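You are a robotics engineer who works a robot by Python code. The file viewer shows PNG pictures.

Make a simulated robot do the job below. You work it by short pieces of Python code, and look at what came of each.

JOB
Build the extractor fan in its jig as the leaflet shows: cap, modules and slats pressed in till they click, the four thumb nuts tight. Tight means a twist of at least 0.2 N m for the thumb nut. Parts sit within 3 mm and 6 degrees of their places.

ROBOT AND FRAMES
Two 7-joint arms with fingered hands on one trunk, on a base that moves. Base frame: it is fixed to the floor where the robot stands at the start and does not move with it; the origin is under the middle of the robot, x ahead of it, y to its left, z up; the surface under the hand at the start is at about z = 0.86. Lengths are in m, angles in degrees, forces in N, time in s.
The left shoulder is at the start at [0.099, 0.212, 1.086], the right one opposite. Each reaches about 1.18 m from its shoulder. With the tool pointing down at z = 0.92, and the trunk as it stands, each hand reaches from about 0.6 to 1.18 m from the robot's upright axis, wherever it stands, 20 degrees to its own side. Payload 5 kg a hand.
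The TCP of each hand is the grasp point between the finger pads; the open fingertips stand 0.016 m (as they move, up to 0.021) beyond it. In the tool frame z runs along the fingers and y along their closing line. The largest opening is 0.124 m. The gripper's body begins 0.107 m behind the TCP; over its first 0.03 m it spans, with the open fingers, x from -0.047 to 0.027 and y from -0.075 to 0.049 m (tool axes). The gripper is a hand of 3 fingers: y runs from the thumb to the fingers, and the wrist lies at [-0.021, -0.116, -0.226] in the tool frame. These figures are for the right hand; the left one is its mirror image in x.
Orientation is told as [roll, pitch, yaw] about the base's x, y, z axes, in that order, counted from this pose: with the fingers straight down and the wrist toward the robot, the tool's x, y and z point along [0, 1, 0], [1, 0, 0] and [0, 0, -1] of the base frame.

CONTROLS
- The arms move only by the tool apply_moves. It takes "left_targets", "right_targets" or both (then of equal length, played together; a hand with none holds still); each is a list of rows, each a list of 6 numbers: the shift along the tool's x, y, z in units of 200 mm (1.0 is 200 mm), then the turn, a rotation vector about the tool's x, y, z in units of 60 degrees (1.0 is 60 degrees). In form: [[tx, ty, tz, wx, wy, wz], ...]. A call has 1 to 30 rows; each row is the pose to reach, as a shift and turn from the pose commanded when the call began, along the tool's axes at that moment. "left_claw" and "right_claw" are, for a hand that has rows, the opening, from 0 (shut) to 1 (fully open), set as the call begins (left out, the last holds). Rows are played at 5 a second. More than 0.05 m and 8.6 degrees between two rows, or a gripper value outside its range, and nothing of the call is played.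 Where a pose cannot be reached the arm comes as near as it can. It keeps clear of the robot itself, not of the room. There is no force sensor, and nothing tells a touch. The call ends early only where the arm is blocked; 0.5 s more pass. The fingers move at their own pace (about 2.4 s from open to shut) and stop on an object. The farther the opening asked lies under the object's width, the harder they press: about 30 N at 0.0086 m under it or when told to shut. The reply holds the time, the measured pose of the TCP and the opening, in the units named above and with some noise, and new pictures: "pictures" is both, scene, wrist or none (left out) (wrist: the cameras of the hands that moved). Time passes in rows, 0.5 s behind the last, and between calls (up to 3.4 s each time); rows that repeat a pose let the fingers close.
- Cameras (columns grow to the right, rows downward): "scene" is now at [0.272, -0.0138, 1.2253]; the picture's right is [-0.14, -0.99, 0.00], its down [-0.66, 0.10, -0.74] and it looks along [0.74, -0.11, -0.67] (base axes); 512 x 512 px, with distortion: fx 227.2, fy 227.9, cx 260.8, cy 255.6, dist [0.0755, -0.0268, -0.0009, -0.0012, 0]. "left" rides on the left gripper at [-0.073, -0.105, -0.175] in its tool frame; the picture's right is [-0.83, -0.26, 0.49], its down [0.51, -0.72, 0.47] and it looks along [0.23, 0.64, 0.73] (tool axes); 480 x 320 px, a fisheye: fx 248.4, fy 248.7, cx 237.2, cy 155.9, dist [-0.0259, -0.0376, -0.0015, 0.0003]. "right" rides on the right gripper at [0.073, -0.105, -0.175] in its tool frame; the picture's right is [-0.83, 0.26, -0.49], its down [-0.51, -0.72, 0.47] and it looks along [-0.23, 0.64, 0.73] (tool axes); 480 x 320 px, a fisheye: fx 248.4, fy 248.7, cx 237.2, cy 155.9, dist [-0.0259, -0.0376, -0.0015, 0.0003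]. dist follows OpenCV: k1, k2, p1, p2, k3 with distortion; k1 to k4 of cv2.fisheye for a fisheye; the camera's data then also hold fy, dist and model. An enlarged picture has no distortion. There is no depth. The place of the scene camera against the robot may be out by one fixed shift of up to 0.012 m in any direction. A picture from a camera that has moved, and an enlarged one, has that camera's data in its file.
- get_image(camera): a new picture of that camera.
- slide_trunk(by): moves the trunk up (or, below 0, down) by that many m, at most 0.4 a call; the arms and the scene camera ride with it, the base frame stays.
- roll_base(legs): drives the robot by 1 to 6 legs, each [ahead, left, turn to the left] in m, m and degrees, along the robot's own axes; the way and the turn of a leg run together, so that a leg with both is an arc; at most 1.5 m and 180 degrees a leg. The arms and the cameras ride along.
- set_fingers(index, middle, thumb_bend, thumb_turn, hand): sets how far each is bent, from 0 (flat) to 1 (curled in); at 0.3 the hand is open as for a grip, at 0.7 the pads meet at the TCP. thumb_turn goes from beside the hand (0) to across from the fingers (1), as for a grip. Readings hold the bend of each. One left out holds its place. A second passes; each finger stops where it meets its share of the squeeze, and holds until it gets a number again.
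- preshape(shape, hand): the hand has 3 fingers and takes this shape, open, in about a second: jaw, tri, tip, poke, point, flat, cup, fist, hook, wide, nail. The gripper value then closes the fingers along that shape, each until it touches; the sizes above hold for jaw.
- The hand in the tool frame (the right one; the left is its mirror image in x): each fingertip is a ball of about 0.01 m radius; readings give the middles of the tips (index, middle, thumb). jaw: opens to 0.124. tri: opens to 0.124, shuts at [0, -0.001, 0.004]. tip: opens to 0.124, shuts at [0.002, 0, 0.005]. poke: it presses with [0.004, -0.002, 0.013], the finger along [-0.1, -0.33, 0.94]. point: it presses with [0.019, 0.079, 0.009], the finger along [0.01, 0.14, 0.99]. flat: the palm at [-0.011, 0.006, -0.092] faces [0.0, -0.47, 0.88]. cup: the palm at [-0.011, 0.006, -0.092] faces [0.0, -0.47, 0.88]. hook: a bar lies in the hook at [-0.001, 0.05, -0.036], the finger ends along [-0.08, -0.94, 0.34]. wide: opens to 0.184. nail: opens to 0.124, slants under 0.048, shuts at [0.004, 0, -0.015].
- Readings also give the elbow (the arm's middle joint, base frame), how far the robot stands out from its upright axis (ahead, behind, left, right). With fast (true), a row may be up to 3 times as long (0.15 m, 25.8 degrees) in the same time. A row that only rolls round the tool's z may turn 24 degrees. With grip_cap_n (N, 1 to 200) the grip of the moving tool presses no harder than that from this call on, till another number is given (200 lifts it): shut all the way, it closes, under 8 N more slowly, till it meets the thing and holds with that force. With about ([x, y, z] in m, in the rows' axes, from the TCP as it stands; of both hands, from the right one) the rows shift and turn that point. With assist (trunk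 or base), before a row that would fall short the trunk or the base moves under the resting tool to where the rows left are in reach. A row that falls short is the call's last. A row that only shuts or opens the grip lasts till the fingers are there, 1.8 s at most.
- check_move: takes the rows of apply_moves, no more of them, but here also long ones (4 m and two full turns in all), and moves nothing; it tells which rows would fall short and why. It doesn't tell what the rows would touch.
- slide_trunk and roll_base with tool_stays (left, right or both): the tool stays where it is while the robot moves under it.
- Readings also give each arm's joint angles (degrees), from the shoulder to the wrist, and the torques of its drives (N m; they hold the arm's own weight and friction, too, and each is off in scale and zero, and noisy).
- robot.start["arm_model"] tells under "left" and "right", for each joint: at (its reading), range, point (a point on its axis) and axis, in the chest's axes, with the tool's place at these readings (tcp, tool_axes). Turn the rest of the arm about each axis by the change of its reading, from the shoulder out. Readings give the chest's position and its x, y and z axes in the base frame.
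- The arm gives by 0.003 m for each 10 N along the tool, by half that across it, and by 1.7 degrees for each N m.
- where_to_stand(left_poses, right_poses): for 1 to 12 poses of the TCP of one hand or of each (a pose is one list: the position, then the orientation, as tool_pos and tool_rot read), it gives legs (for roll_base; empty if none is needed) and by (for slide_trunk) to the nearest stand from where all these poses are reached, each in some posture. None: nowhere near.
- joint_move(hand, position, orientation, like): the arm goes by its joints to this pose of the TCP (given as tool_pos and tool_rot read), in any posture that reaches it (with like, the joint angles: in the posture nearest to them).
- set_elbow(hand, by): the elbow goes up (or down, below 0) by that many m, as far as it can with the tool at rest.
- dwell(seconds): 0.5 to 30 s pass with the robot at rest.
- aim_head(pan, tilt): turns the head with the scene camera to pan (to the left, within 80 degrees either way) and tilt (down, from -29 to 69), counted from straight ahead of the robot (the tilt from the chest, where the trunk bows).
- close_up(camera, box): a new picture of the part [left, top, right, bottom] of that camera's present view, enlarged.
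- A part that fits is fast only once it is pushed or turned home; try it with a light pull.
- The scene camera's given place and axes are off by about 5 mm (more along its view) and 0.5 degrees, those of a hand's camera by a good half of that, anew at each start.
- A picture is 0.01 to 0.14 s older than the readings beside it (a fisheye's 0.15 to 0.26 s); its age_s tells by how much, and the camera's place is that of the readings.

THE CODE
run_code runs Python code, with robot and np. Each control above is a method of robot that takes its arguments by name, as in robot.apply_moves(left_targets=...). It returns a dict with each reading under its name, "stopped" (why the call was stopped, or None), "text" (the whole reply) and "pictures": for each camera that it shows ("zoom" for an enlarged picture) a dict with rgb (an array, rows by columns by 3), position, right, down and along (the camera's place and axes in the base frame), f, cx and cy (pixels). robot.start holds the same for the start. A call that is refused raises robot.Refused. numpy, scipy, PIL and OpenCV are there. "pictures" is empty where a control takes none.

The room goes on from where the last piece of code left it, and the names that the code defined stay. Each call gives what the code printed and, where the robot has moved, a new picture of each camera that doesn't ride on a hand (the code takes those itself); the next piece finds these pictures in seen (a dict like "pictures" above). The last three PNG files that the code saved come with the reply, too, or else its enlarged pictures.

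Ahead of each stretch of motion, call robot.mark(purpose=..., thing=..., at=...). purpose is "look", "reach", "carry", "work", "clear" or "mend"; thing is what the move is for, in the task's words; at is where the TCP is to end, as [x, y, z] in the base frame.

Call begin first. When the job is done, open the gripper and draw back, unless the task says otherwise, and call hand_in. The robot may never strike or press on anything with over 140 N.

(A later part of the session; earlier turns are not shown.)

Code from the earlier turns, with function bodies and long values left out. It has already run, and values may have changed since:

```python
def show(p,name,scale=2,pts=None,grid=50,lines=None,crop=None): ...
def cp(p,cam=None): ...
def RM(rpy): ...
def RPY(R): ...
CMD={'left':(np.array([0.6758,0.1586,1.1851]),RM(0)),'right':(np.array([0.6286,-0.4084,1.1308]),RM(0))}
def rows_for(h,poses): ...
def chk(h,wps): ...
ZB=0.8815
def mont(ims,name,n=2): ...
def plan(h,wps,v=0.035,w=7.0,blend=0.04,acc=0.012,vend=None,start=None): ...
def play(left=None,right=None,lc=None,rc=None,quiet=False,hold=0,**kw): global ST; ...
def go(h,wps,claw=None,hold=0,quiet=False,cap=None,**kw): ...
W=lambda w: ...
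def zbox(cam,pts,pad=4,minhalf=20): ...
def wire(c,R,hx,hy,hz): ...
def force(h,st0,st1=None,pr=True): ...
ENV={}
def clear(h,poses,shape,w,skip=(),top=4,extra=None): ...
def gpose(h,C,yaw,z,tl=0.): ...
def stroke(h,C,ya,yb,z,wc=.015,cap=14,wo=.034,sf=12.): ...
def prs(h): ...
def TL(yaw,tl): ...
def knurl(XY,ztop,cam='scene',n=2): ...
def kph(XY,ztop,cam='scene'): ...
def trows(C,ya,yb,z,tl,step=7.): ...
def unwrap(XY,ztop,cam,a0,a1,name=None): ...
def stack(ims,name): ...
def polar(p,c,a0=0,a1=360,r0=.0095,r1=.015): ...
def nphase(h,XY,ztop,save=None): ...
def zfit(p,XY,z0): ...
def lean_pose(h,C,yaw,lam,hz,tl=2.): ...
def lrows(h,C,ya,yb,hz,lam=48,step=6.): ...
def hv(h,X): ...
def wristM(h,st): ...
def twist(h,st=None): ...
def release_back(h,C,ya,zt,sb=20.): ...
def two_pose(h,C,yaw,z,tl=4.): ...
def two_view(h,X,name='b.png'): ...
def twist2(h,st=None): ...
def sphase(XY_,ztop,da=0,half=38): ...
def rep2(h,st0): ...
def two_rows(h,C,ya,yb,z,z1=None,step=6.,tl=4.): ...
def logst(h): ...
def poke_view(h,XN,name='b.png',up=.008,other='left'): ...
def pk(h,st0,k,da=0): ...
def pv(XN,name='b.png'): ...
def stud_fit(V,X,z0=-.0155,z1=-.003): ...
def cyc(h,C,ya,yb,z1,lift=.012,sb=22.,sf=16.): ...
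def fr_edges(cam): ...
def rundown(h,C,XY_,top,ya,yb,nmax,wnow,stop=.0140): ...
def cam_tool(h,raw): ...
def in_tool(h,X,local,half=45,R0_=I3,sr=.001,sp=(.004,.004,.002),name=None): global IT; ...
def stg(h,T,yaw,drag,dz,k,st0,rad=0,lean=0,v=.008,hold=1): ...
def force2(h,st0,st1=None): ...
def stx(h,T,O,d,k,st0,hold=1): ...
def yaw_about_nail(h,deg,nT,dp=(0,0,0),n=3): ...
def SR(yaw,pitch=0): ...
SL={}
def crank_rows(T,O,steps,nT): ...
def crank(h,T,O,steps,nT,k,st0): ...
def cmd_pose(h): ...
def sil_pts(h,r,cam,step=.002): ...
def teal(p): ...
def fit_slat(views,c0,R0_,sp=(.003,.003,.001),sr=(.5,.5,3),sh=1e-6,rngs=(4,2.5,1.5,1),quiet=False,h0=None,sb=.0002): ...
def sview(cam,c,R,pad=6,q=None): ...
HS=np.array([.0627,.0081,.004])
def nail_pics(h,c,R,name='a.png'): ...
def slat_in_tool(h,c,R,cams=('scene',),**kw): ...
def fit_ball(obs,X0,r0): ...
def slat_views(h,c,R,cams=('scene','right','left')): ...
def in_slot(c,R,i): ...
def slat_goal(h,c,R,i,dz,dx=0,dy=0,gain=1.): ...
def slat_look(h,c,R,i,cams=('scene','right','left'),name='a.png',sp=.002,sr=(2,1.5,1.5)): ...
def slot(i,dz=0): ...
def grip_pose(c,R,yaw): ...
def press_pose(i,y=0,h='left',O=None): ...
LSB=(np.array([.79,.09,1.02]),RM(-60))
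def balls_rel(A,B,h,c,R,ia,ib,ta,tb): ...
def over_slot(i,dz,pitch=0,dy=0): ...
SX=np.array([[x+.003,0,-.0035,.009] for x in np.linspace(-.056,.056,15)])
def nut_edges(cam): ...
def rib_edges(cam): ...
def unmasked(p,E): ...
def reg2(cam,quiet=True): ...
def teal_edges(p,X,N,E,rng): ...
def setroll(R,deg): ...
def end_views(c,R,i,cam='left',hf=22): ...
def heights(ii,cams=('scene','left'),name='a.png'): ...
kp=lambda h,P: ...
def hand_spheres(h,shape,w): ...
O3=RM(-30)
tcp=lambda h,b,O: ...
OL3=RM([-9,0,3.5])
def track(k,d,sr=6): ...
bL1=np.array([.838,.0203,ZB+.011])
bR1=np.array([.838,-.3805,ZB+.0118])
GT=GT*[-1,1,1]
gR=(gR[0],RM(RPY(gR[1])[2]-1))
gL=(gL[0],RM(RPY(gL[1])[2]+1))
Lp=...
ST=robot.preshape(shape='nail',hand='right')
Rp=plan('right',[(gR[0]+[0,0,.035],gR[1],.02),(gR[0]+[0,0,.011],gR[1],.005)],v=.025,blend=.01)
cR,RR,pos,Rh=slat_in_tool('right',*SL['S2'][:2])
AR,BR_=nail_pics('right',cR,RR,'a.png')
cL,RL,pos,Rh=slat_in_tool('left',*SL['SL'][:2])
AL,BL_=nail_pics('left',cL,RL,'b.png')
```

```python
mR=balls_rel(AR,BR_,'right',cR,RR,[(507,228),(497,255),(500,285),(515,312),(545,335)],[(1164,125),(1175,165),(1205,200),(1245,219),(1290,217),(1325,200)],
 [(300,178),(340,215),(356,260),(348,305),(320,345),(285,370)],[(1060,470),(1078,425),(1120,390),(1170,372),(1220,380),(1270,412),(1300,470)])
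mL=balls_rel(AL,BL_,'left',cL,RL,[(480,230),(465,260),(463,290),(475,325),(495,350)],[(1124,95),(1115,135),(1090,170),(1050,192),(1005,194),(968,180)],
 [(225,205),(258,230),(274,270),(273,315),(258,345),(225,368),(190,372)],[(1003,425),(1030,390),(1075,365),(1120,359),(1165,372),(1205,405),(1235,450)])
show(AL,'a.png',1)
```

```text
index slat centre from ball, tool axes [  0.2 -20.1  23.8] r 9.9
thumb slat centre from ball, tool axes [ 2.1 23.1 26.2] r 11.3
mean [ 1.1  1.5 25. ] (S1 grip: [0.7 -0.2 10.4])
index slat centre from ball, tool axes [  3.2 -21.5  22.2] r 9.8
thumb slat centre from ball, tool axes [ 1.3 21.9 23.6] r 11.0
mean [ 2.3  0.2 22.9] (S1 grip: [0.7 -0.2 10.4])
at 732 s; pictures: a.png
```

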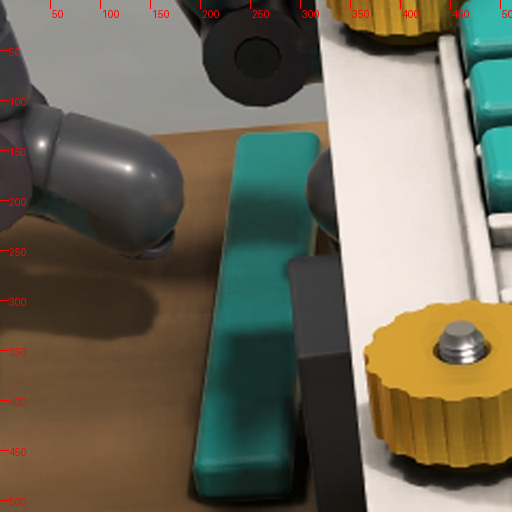

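```python
tR=CMD['right'][0]+CMD['right'][1]@np.array([-.3,1.0,13.3])*1e-3; tLf=CMD['left'][0]+CMD['left'][1]@np.array([2.8,.5,13.0])*1e-3
play(left=plan('left',[(tLf,CMD['left'][1])],v=.005),right=plan('right',[(tR,CMD['right'][1])],v=.005),quiet=True); st0=ST
play(left=[CMD['left']],right=[CMD['right']],lc=0,rc=0,grip_cap_n=7,quiet=True); prs('left'); prs('right'); force('left',st0); force('right',st0)
cR,RR,pos,Rh=slat_in_tool('right',cR,RR); AR,BR_=nail_pics('right',cR,RR,'a.png')
cL,RL,pos,Rh=slat_in_tool('left',cL,RL); AL,BL_=nail_pics('left',cL,RL,'b.png')
```

```text
t 734.2 err [ 0.1 -1.3  1. ] [-0.2, -0.1, -93.1] w 0.008 tips [[-5.9, 13.7, -13.8], [-2.9, -17.9, -15.9]]
t 734.2 err [ 0.8 -1.1  1.8] [0.2, -0.1, -90.1] w 0.0101 tips [[5.6, 13.1, -13.6], [3.2, -19.3, -16.5]]
force on hand [0.9 0.1 1.1] resid [ 0.39 -0.32 -0.19 -0.3   0.02 -0.03 -0.05]
force on hand [-0.4  0.1  1.1] resid [-0.15 -0.65 -0.13 -0.23 -0.    0.04  0.03]
slat [ 0.7721 -0.3801  0.8758] roll,pitch,yaw [-0.22  0.53  0.65] size [125.4  16.2   8. ] bias [0.35 0.01] n [(76, 18, 0.08), (73, 18, 0.06)] sd [0.14 0.2  0.26] [0.49 0.3  0.23]
  in tool mm [ 2.4 -1.3 -1.8] long axis [ 1.    -0.013  0.013] up [ 0.013 -0.002 -1.   ]
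slat [0.9009 0.0154 0.879 ] roll,pitch,yaw [ 0.07 -0.24 -5.76] size [125.4  16.2   8. ] bias [ 0.02 -0.51] n [(74, 17, 0.06), (72, 9, 0.12)] sd [0.16 0.07 0.2 ] [0.5  0.25 0.1 ]
  in tool mm [-5.4 -2.7 -4.5] long axis [ 0.999  0.046 -0.008] up [-0.008  0.003 -1.   ]
at 734 s; pictures: scene, a.png, b.png
```

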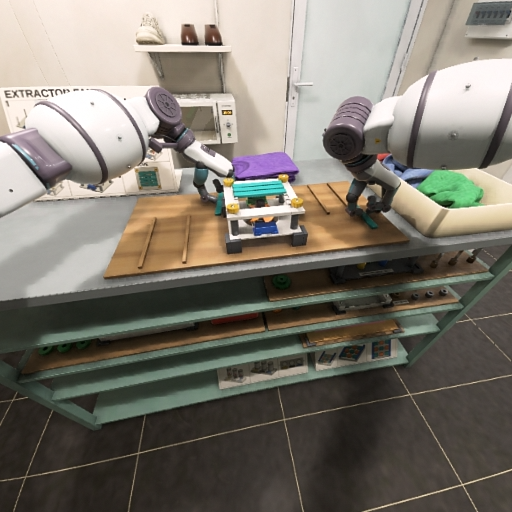

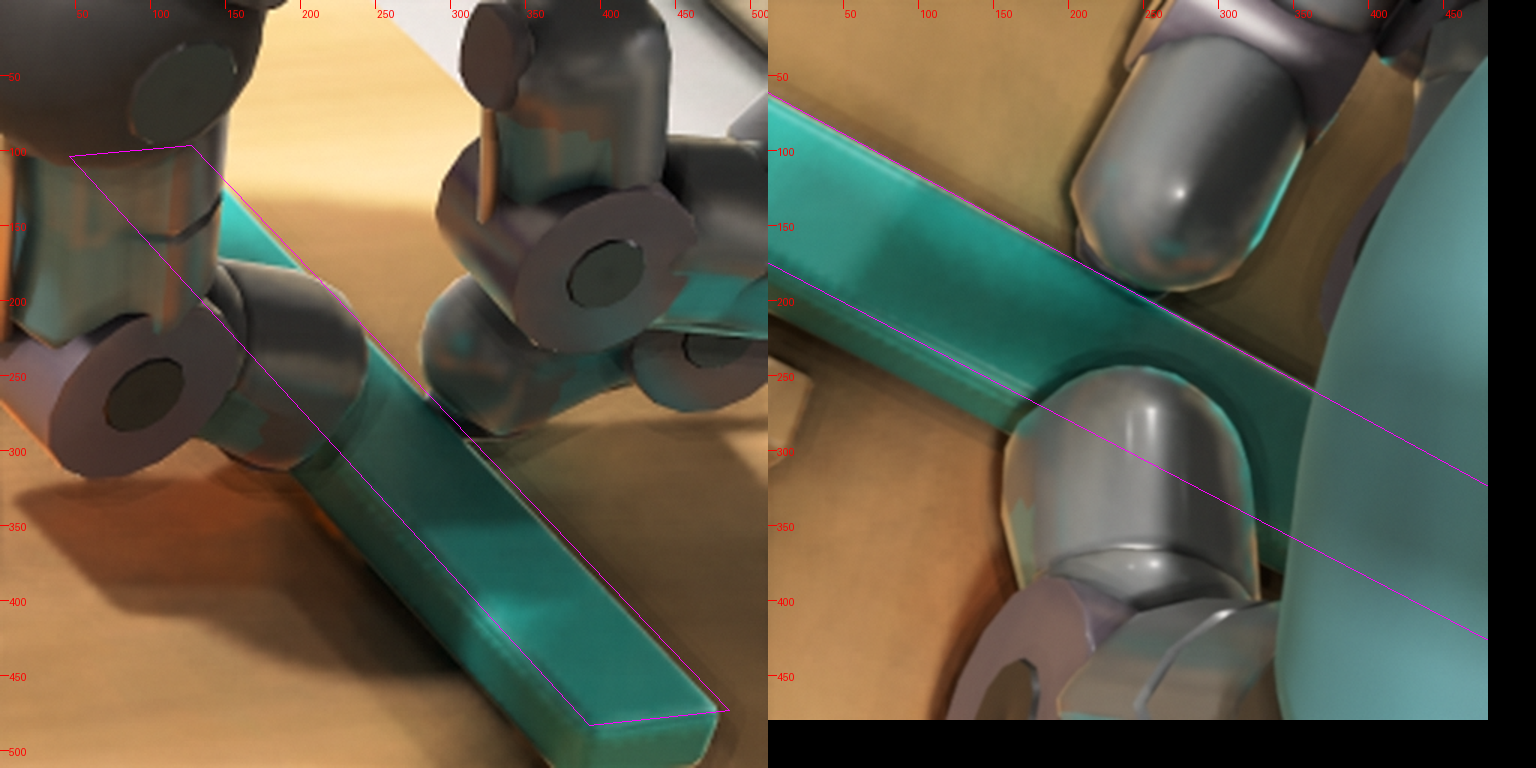

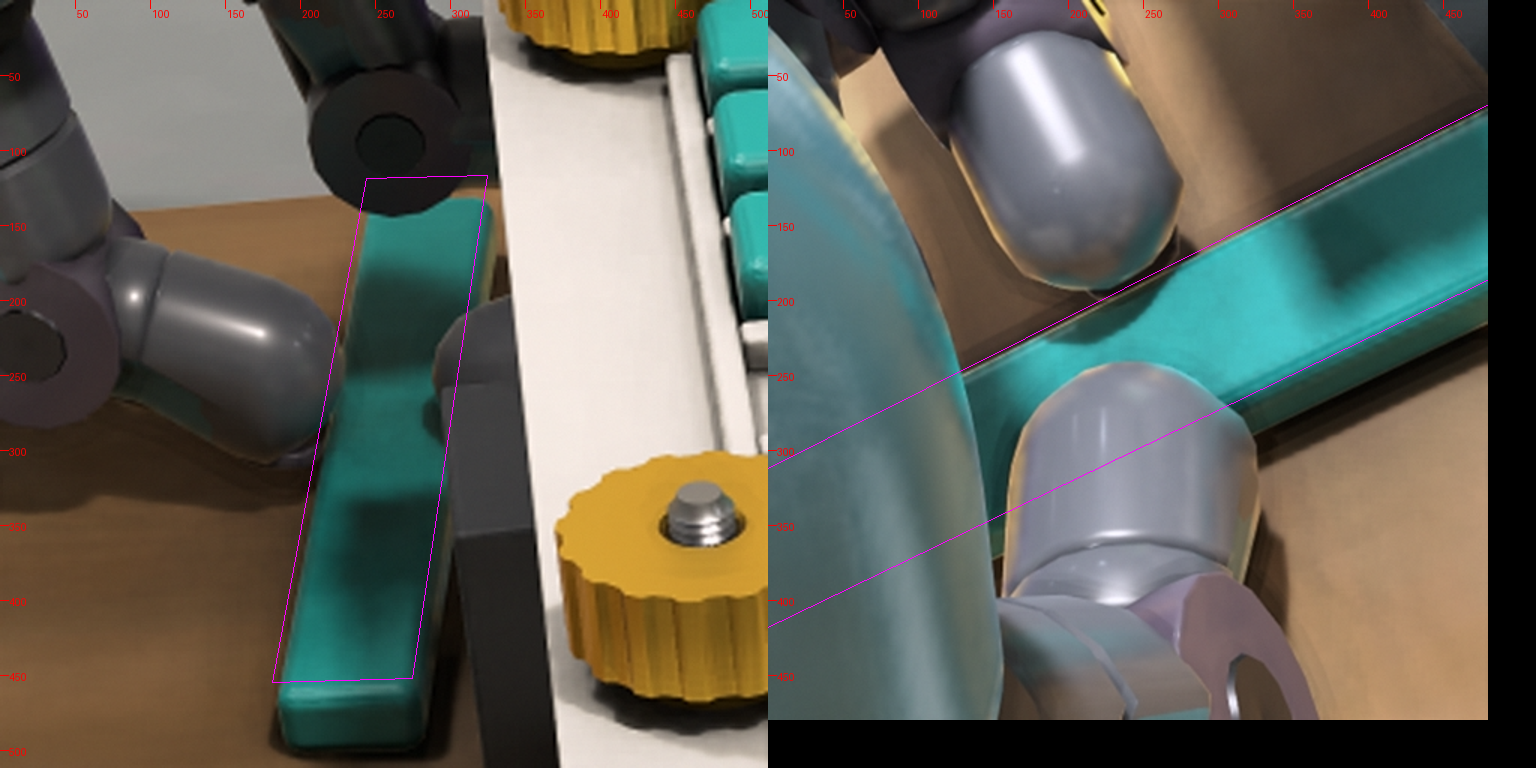

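```python
mont([show(BR_,None,4,crop=(160,70,350,260),grid=20),show(BL_,None,4,crop=(120,70,310,260),grid=20),show(AR,None,4,crop=(220,150,410,340),grid=20),show(AL,None,4,crop=(130,170,320,360),grid=20)],'a.png')
```

```text
at 734 s; pictures: a.png
```

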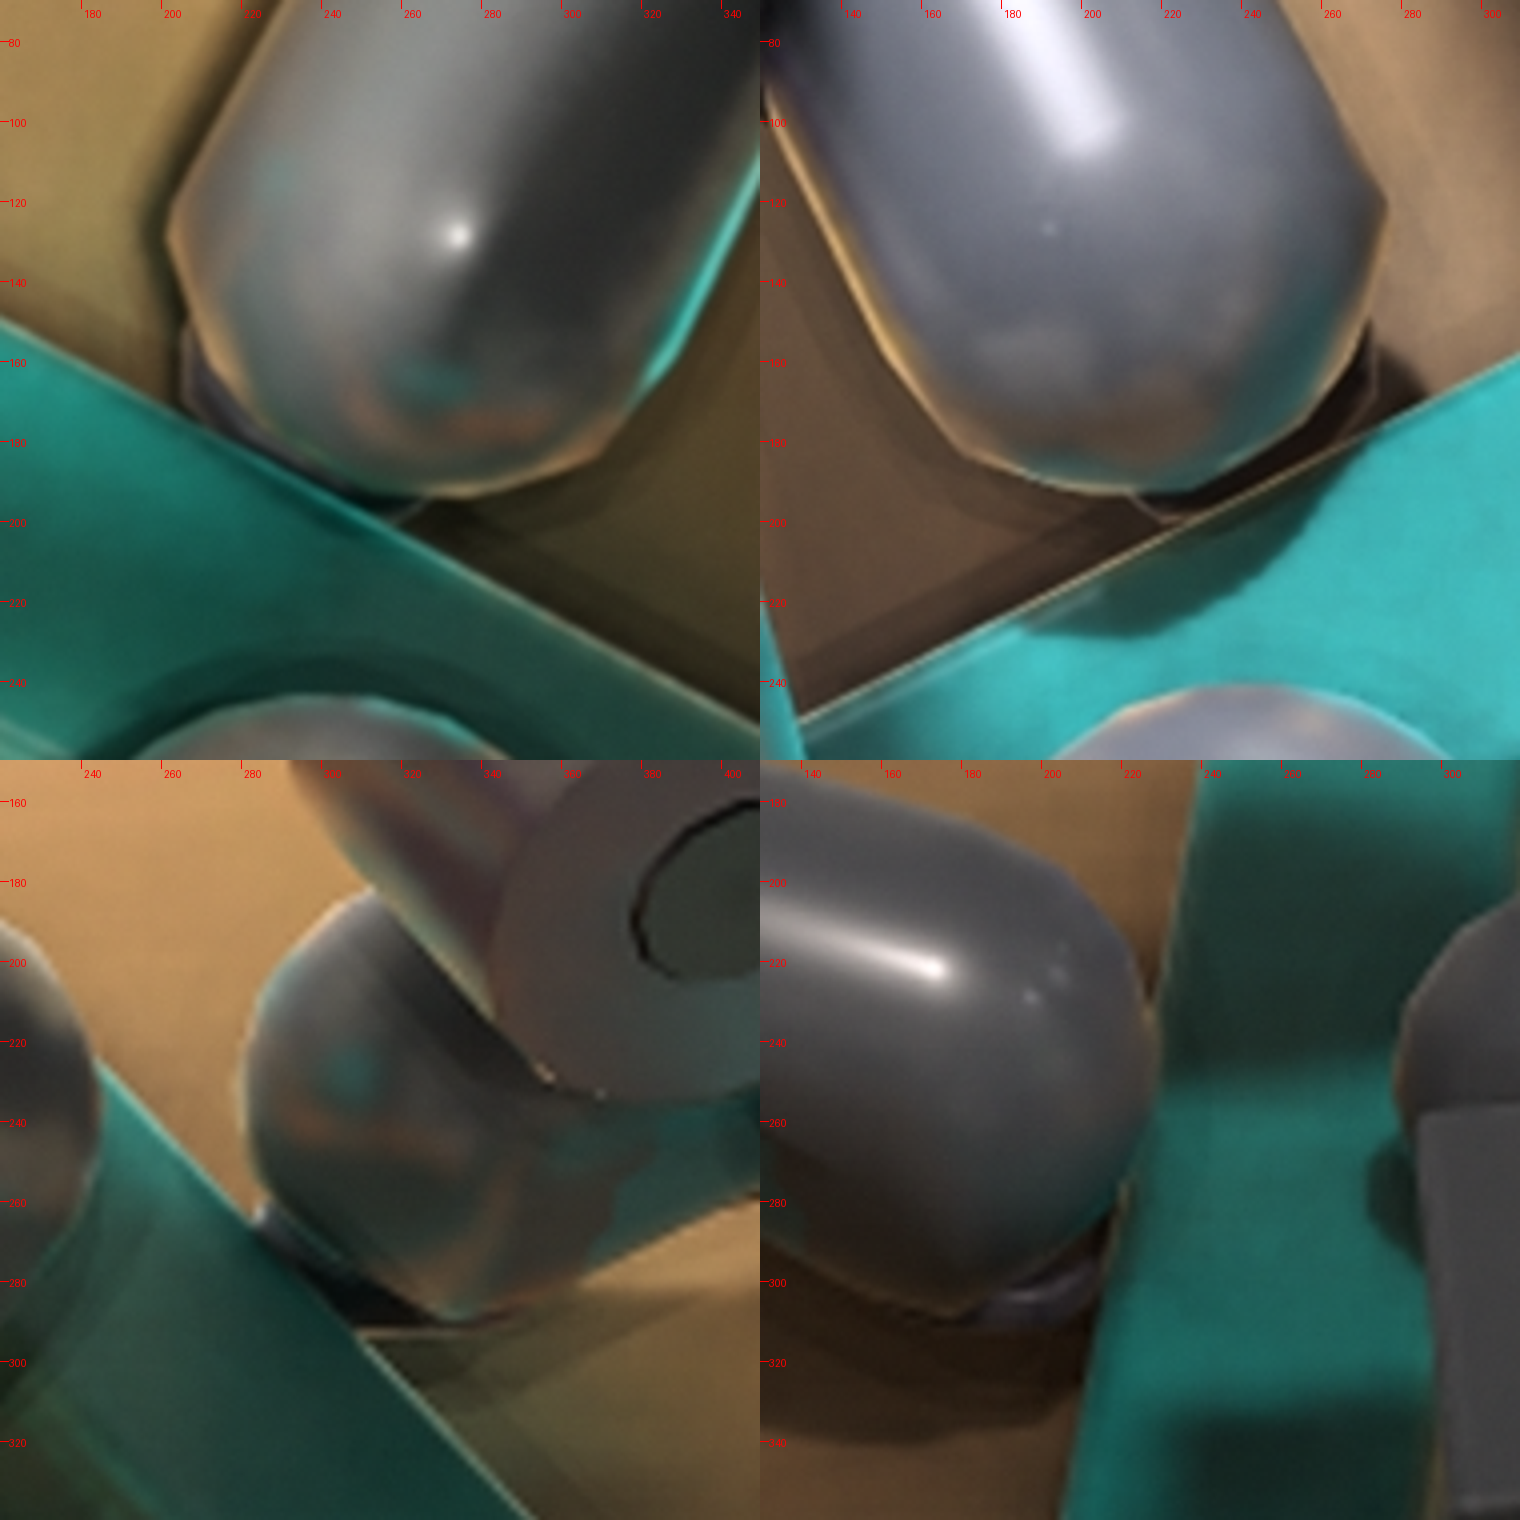

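```python
for k in ('S2','slatL'): ENV.pop(k,None)
OS=RM([2.0,0,-.6]); OFF=np.array([.0036,-.0030,-.0042])
pp,Rp_=over_slot(-1,.010,-5); print(pp,RPY(Rp_))
robot.mark(purpose='carry',thing='slat 4 (right hand), slat 5 (left hand)',at=over_slot(-1,.002)[0].tolist())
p0,Rg=CMD['right']; p1,Rl=CMD['left']
Rp=plan('right',[(p0+[0,0,.025],Rg,.008),(p0+[-.005,.02,.11],-72),(np.r_[.755,-.24,1.02],-32),(pp+[0,-.02,.04],Rp_),(pp+[0,0,.022],Rp_),(pp,Rp_,.012)],v=.03,blend=.03)
Lp=plan('left',[(p1+[0,0,.025],Rl,.008),(p1+[0,.04,.09],Rl),(np.r_[.855,.09,1.02],-75),LSB],v=.025,blend=.03)
n=max(len(Rp),len(Lp)); Lp=(Lp+[Lp[-1]]*n)[:n]; Rp=(Rp+[Rp[-1]]*n)[:n]
print(n,robot.check_move(left_targets=rows_for('left',Lp),right_targets=rows_for('right',Rp))['text'].split('\n')[0])
SXL=SX*[-1,1,1,1]
print(clear('right',Rp[4:-3],'nail',.011,skip=('board',),extra=SX)); print(clear('left',Lp[3:],'nail',.011,skip=('board',),extra=SXL))
play(left=Lp,right=Rp,hold=2,quiet=True); prs('right'); prs('left'); st0=ST
c,R=slot(-1,.010); V=slat_views('right',c,R); c,R=fit_slat(V,c,setroll(R,-6),sp=.003,sr=(1,3,2),rngs=(5,3,2,1.3,.8)); in_slot(c,R,-1)
c,R=slat_look('right',c,R,-1,sr=(1,1.5,1.5)); end_views(c,R,-1)
```

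```text
[ 0.7492 -0.0942  0.9747] [ 2.1839 -4.9966 -0.6027]
21 every row is in reach
slat0 28.8 (row 13, [-0.045  0.    -0.004]); rail-1 31.9 (row 13, [-0.053  0.    -0.004]); ribs-1 32.1 (row 13, [-0.045  0.    -0.004]); nutFR 35.0 (row 13, [-0.053  0.    -0.004])
blky11 3.9 (row 0, [-0.043  0.    -0.004]); blkx11 10.3 (row 0, [-0.043  0.    -0.004]); plate 16.3 (row 0, [-0.059  0.    -0.004]); spBL 25.9 (row 0, [-0.059  0.    -0.004])
t 739.0 err [-0.6  1.3  0.7] [2.0, -5.1, -0.2] w 0.0097 tips [[5.6, 13.1, -13.6], [3.2, -19.3, -16.5]]
t 739.0 err [-1.8 -0.7  1.6] [-0.3, -0.2, -59.9] w 0.0075 tips [[-5.9, 13.7, -13.8], [-2.9, -17.9, -15.9]]
slat [ 0.7443 -0.09    0.9776] roll,pitch,yaw [-6.02  1.   92.26] size [125.4  16.2   8. ] bias [-0.06  0.11 -0.05] n [(64, 20, 0.05), (40, 13, 0.1), (104, 23, 0.1)] sd [0.1  0.13 0.16] [0.92 0.15 0.11]
  off slot mm [-0.93  1.16  9.1 ] left end x,z [-1.7   8.13] right end [-0.16 10.07] yaw 0.75 roll -6.0
slat [ 0.7444 -0.09    0.9777] roll,pitch,yaw [-6.1   0.93 92.3 ] size [125.4  16.2   8. ] bias [-0.05  0.14 -0.05] n [(64, 20, 0.06), (41, 13, 0.11), (102, 23, 0.1)] sd [0.1  0.13 0.16] [0.92 0.15 0.11]
  off slot mm [-0.9   1.16  9.13] left end x,z [-1.72  8.23] right end [-0.07 10.03] yaw 0.80 roll -6.1
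reg left [ 0.7 -0.3 -0.4] [-0.06  0.07  0.77] 131 119
at 739 s; pictures: scene, a.png, b.png
```

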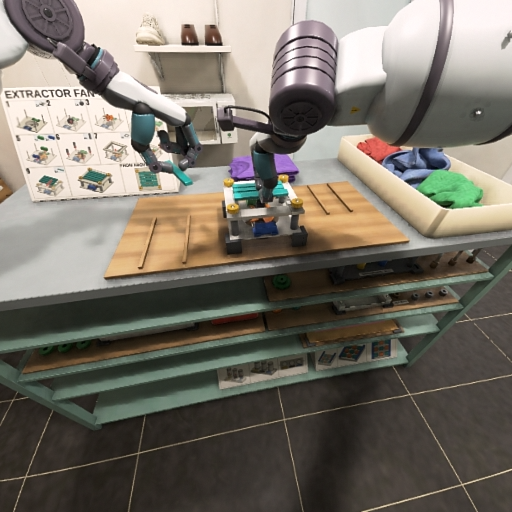

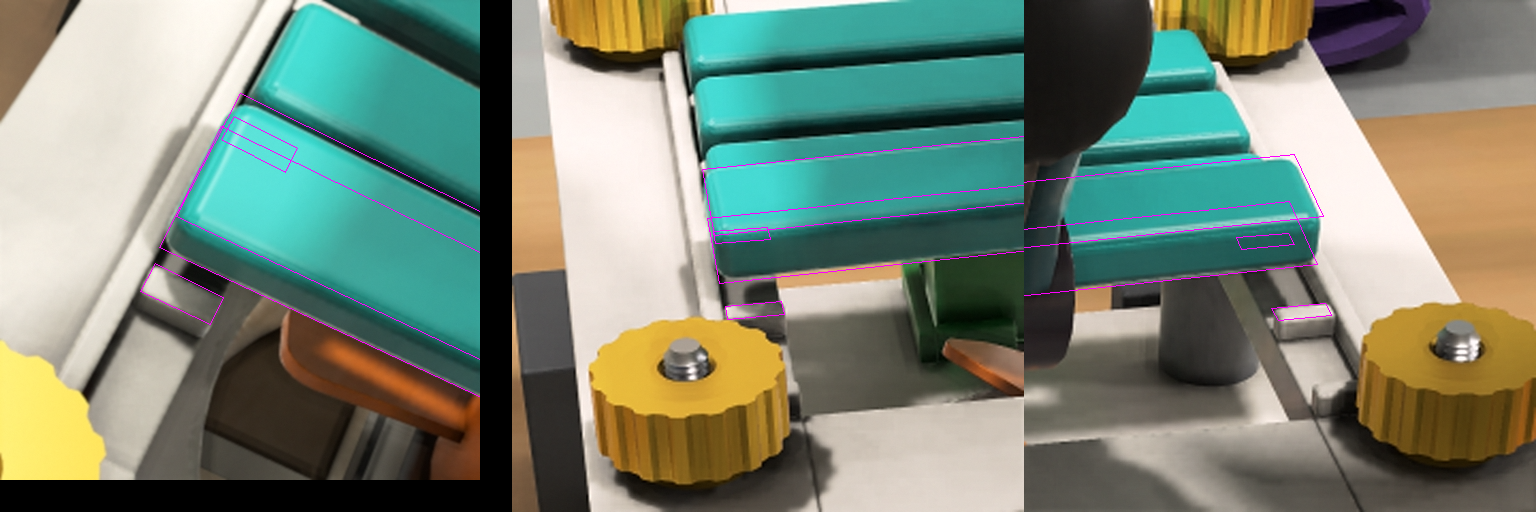

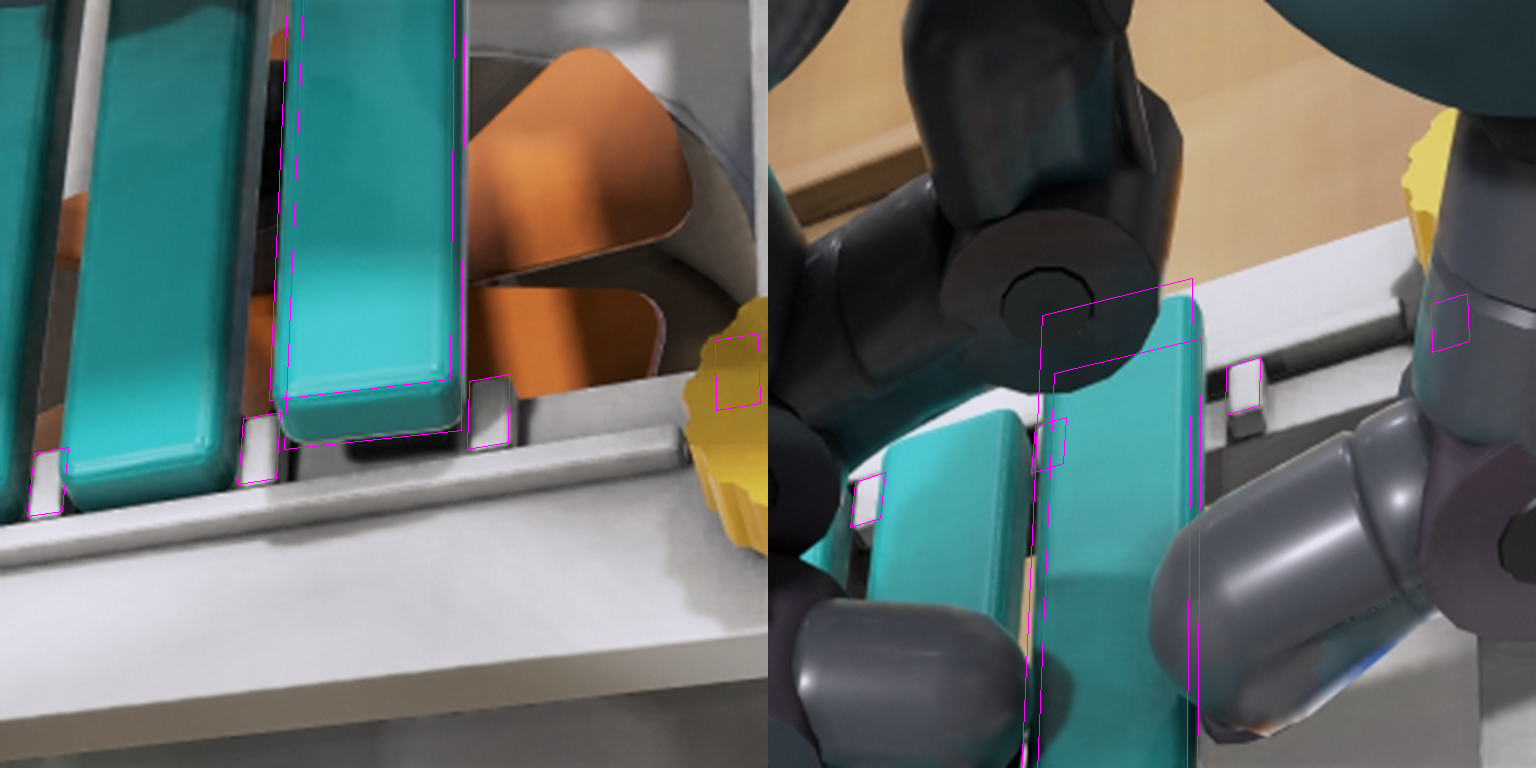

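```python
import inspect
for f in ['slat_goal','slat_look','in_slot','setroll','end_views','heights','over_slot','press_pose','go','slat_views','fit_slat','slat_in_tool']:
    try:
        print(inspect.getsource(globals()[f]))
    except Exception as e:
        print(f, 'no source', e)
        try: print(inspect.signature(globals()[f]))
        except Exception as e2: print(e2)
print(c, RPY(R)); print(CMD)
```

```text
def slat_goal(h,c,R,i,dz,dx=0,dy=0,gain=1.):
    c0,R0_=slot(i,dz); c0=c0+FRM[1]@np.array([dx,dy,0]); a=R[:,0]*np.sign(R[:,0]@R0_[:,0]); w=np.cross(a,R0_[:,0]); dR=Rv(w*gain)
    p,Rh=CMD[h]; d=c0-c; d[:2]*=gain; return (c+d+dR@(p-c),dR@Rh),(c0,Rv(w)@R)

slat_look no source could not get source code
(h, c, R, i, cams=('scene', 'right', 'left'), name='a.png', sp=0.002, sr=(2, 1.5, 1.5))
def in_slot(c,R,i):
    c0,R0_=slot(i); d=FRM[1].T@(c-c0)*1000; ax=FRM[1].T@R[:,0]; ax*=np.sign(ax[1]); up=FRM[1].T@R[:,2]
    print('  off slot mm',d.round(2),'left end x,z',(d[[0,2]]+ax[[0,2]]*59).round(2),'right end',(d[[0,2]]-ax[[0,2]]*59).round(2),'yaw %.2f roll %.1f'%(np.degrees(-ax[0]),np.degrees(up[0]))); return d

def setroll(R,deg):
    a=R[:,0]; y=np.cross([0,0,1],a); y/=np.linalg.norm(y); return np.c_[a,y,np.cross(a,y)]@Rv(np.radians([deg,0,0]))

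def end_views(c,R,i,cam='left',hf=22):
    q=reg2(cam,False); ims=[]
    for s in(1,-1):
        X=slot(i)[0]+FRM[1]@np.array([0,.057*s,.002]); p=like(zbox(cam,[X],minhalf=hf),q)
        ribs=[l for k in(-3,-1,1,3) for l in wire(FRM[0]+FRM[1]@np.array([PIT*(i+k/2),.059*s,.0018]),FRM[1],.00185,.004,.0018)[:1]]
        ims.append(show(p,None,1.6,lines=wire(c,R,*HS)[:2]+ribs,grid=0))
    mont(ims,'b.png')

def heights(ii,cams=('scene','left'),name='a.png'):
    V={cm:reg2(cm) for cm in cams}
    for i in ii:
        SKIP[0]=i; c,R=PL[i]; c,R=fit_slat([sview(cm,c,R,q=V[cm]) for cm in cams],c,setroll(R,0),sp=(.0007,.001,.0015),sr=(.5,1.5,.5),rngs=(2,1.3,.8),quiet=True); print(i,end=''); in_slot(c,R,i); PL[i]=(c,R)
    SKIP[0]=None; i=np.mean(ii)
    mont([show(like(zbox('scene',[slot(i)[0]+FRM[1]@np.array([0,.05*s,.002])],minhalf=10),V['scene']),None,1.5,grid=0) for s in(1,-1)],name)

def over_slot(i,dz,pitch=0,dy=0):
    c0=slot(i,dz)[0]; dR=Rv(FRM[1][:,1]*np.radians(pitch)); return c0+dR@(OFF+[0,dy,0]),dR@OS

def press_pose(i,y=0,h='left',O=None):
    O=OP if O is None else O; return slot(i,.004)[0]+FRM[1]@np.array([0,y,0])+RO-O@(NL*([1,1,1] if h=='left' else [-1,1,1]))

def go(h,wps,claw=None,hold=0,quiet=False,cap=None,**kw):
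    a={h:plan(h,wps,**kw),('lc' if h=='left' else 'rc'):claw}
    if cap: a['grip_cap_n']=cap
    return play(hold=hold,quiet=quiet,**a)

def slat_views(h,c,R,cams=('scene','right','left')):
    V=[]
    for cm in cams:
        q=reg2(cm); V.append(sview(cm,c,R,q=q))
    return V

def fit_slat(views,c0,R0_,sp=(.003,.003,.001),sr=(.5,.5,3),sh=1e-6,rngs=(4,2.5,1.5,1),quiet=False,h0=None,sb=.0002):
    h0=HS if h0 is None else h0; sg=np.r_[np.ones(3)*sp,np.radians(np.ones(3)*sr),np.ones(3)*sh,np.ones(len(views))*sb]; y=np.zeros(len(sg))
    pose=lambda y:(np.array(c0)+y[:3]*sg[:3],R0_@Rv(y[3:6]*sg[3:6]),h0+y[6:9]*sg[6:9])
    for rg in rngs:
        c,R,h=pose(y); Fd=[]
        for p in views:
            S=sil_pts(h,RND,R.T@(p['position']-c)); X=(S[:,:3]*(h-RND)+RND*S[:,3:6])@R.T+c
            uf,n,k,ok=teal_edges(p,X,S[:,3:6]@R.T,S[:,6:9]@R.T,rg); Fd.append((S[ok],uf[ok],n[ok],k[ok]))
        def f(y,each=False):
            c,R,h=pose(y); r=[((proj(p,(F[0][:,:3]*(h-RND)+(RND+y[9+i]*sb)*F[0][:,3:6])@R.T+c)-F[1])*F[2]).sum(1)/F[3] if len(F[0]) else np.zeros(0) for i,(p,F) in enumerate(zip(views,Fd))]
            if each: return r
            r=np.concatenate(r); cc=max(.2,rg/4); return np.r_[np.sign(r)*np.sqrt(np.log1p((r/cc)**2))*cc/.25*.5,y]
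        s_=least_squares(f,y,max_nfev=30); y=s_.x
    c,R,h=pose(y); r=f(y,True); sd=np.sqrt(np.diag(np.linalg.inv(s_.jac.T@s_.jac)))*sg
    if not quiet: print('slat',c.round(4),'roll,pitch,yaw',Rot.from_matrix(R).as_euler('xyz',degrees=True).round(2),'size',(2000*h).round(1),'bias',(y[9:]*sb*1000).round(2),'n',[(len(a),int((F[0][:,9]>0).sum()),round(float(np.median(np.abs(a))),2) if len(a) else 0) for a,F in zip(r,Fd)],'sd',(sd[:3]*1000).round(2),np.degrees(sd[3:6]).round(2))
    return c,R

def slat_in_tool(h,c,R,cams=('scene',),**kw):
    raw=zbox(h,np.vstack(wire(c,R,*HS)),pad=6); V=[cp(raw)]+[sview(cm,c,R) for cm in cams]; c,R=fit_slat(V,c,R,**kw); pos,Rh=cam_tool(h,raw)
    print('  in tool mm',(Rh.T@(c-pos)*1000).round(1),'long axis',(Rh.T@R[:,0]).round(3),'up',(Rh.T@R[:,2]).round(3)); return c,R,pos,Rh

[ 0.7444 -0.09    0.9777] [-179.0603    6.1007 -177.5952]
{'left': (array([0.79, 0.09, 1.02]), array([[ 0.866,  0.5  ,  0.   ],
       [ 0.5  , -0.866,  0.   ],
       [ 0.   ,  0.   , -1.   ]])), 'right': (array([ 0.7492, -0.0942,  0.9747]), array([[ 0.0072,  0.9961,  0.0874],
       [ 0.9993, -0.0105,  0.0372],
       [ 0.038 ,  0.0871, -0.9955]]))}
at 739 s; pictures: none, as the robot has not moved
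```

```python
in_slot(c,R,-1)
g,(c,R)=slat_goal('right',c,R,-1,.006,dx=-.0003,gain=.9)
print(g[0],RPY(g[1]))
robot.mark(purpose='carry',thing='slat',at=[float(x) for x in g[0]])
go('right',[g],v=.004,hold=2)
c,R=slat_look('right',c,setroll(R,-6),-1,sr=(1,1.5,1.5))
end_views(c,R,-1,'right')
```

```text
off slot mm [-0.9   1.16  9.13] left end x,z [-1.72  8.23] right end [-0.07 10.03] yaw 0.80 roll -6.1
[ 0.7498 -0.0952  0.9715] [ 2.9718 -4.9631 -1.3908]
right pos [ 0.7489 -0.0961  0.9702] rot [2.7, -5.0, -0.9] err mm [-0.9 -0.9 -1.3] deg [-0.3 -0.   0.5] w 0.0097 tips [[0.0056, 0.0131, -0.0136], [-0.0117, -0.0037, -0.0716], [0.0032, -0.0193, -0.0165]]
   q [145.0, 46.2, -100.2, 118.8, -117.5, 73.7, -100.0] tq [33.06, -4.44, 15.95, -3.77, -1.03, -0.2, 0.32]
t 739.7 stopped None chest [0.0825, 0.0003, 1.1007]
slat [ 0.7449 -0.0922  0.975 ] roll,pitch,yaw [-6.08  0.28 91.89] size [125.4  16.2   8. ] bias [-0.04  0.13 -0.04] n [(66, 22, 0.11), (41, 13, 0.1), (107, 24, 0.11)] sd [0.1  0.12 0.16] [0.91 0.15 0.11]
  off slot mm [-0.4  -1.04  6.48] left end x,z [-0.8   6.26] right end [-0.   6.7] yaw 0.39 roll -6.0
reg right [-0.5 -2.9 -1.8] [ 0.   -0.01  0.52] 116 90
at 740 s; pictures: scene, a.png, b.png
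```

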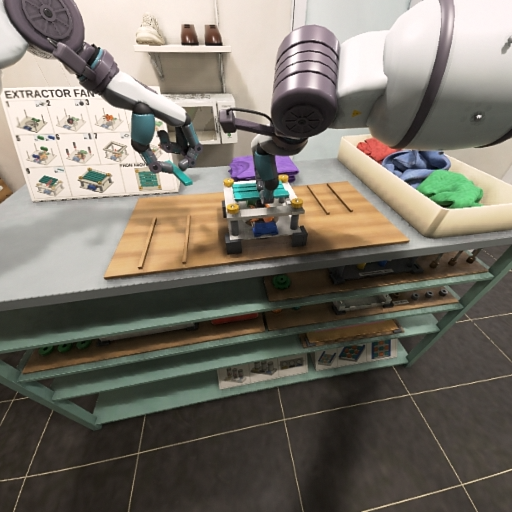

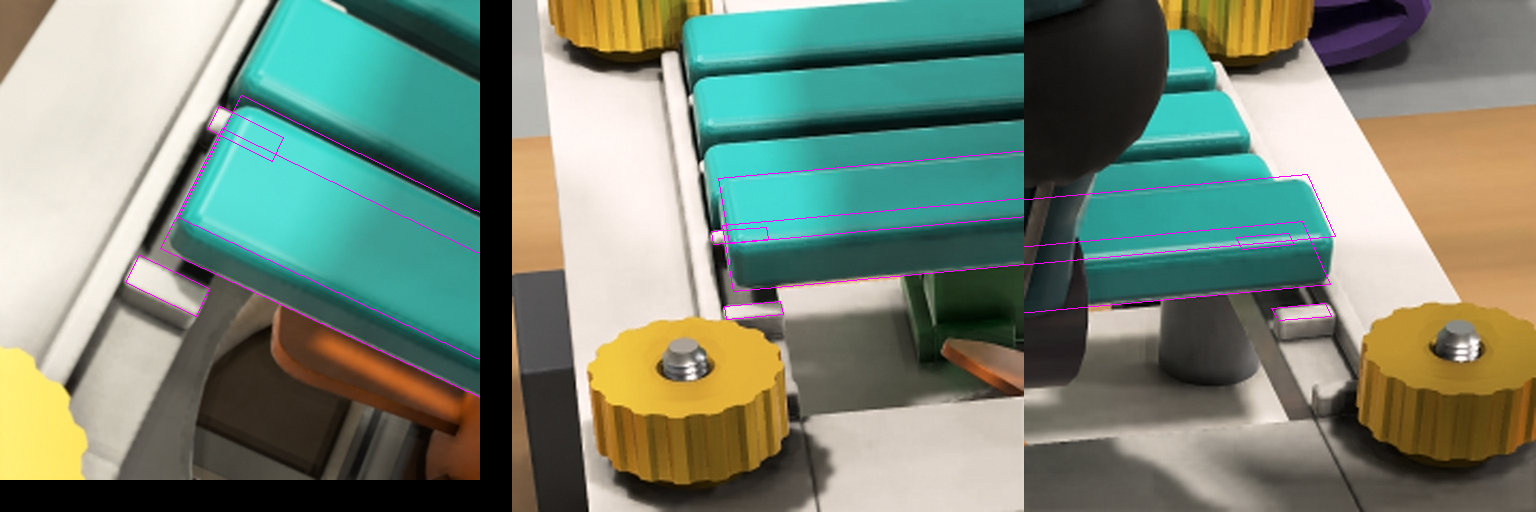

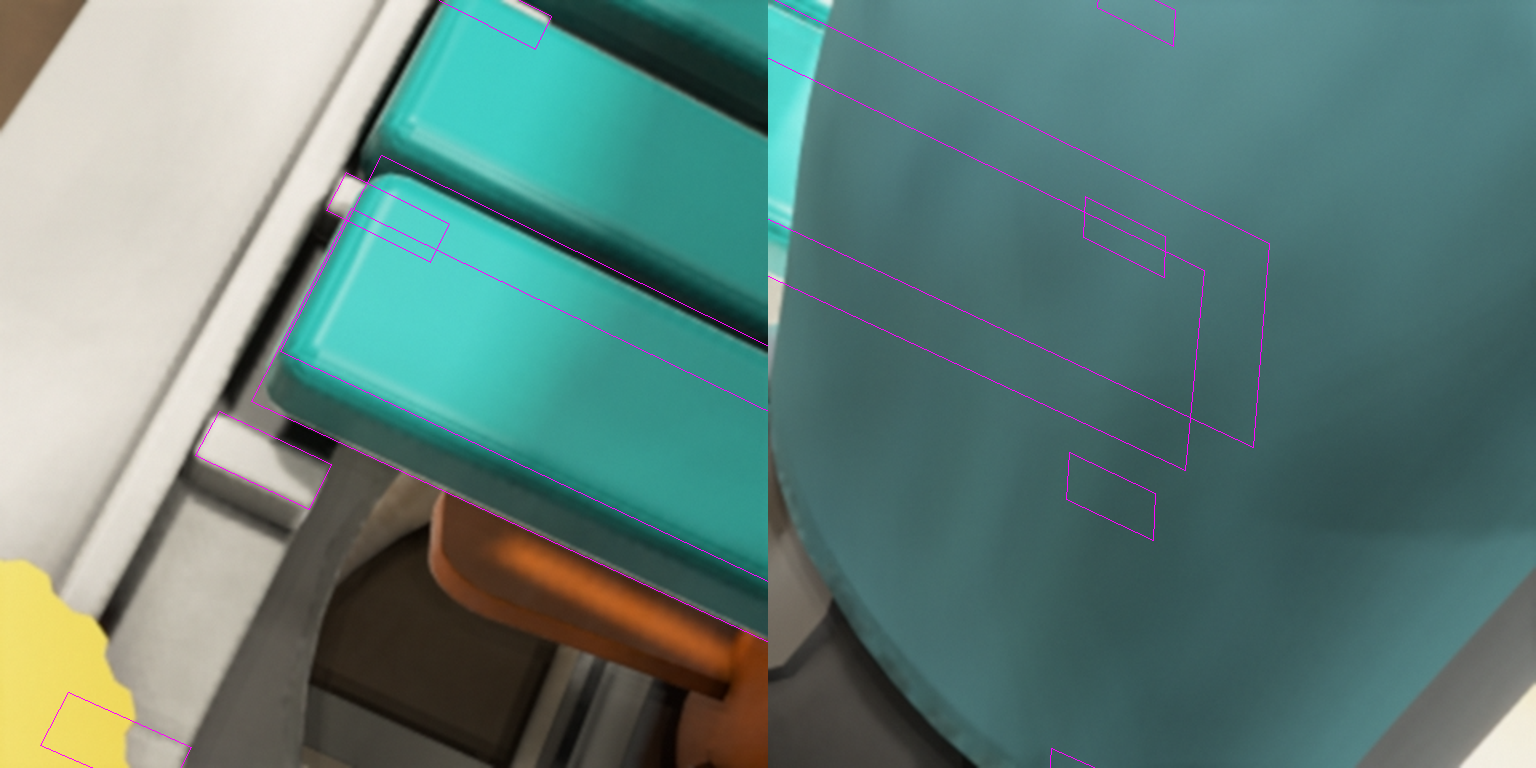

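```python
g,(c,R)=slat_goal('right',c,R,-1,.0045,dx=-.0002,gain=.8)
go('right',[g],v=.004,hold=2)
c,R=slat_look('right',c,setroll(R,-6),-1,sr=(1,1.5,1.5))
```

```text
right pos [ 0.7487 -0.0938  0.9695] rot [3.2, -5.1, -1.4] err mm [-1.2  0.6  0. ] deg [ 0.1 -0.1  0.3] w 0.0097 tips [[0.0056, 0.0131, -0.0136], [-0.0117, -0.0037, -0.0716], [0.0027, -0.0182, -0.0169]]
   q [144.8, 46.1, -100.1, 118.9, -117.7, 73.8, -99.2] tq [32.02, -4.38, 15.84, -3.64, -1.09, -0.31, 0.31]
t 740.4 stopped None chest [0.0825, 0.0004, 1.1007]
slat [ 0.7451 -0.0916  0.9741] roll,pitch,yaw [-5.83 -1.48 91.83] size [125.4  16.2   8. ] bias [-0.33  0.07 -0.08] n [(52, 21, 0.09), (42, 12, 0.13), (100, 25, 0.14)] sd [0.11 0.17 0.2 ] [0.94 0.16 0.11]
  off slot mm [-0.2  -0.37  5.52] left end x,z [-0.53  7.11] right end [0.14 3.93] yaw 0.32 roll -5.8
at 740 s; pictures: scene, a.png
```

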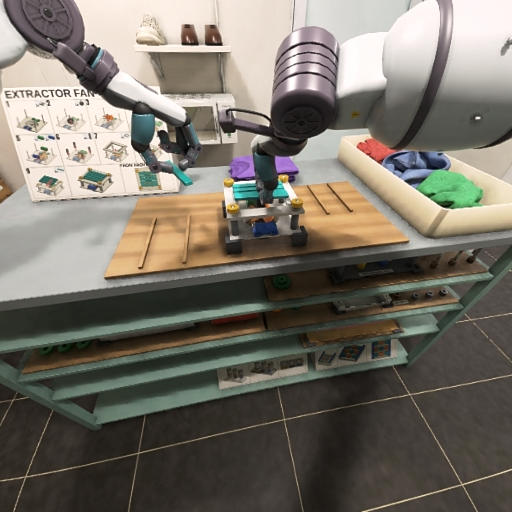

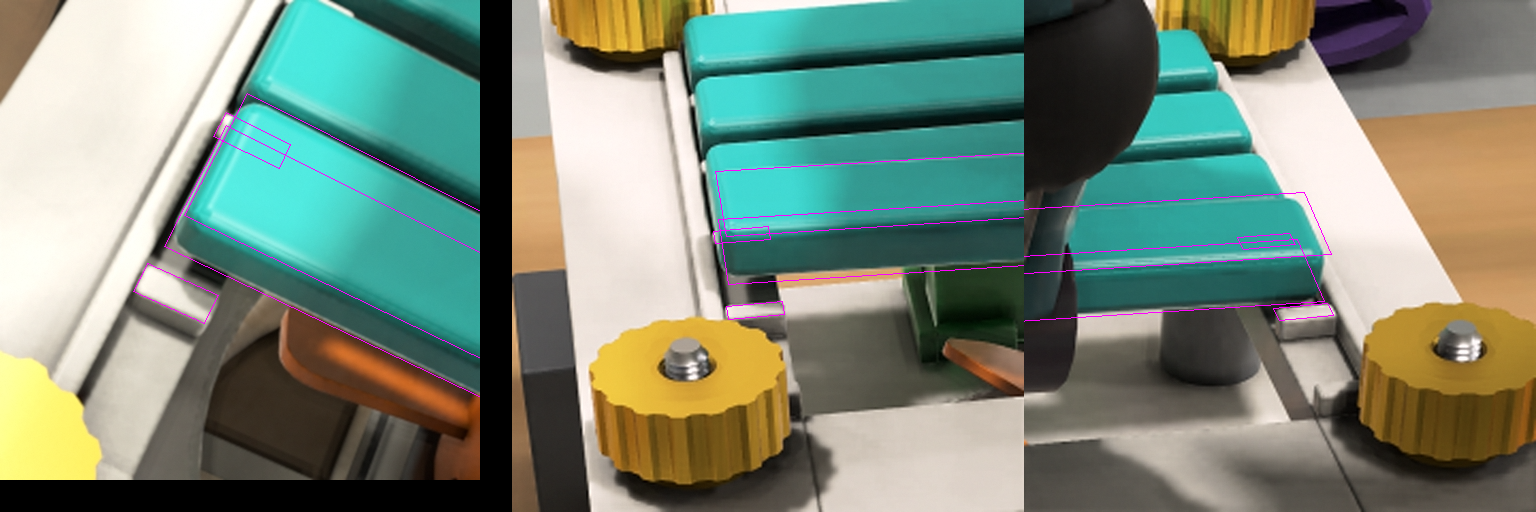

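```python
c,R=slat_look('right',c,setroll(R,-6),-1,sr=(4,3,1.5))
c,R=slat_look('right',c,R,-1,sr=(4,3,1.5))
p=robot.get_image(camera='right')['pictures']['right']; from PIL import Image
Image.fromarray(p['rgb']).resize((960,640)).save('b.png')
p=robot.get_image(camera='left')['pictures']['left']
Image.fromarray(p['rgb']).resize((960,640)).save('c.png')
```

```text
slat [ 0.7451 -0.0916  0.974 ] roll,pitch,yaw [-4.48 -1.51 91.83] size [125.4  16.2   8. ] bias [-0.34  0.04 -0.06] n [(54, 21, 0.13), (43, 13, 0.13), (105, 25, 0.1)] sd [0.12 0.16 0.24] [2.22 0.16 0.1 ]
  off slot mm [-0.25 -0.39  5.45] left end x,z [-0.57  7.07] right end [0.08 3.83] yaw 0.32 roll -4.5
slat [ 0.7451 -0.0915  0.9739] roll,pitch,yaw [-3.63 -1.5  91.79] size [125.4  16.2   8. ] bias [-0.33  0.01 -0.08] n [(55, 21, 0.12), (43, 13, 0.13), (109, 25, 0.1)] sd [0.11 0.17 0.23] [2.15 0.15 0.1 ]
  off slot mm [-0.21 -0.33  5.35] left end x,z [-0.51  6.96] right end [0.08 3.74] yaw 0.28 roll -3.6
at 740 s; pictures: a.png, b.png, c.png
```

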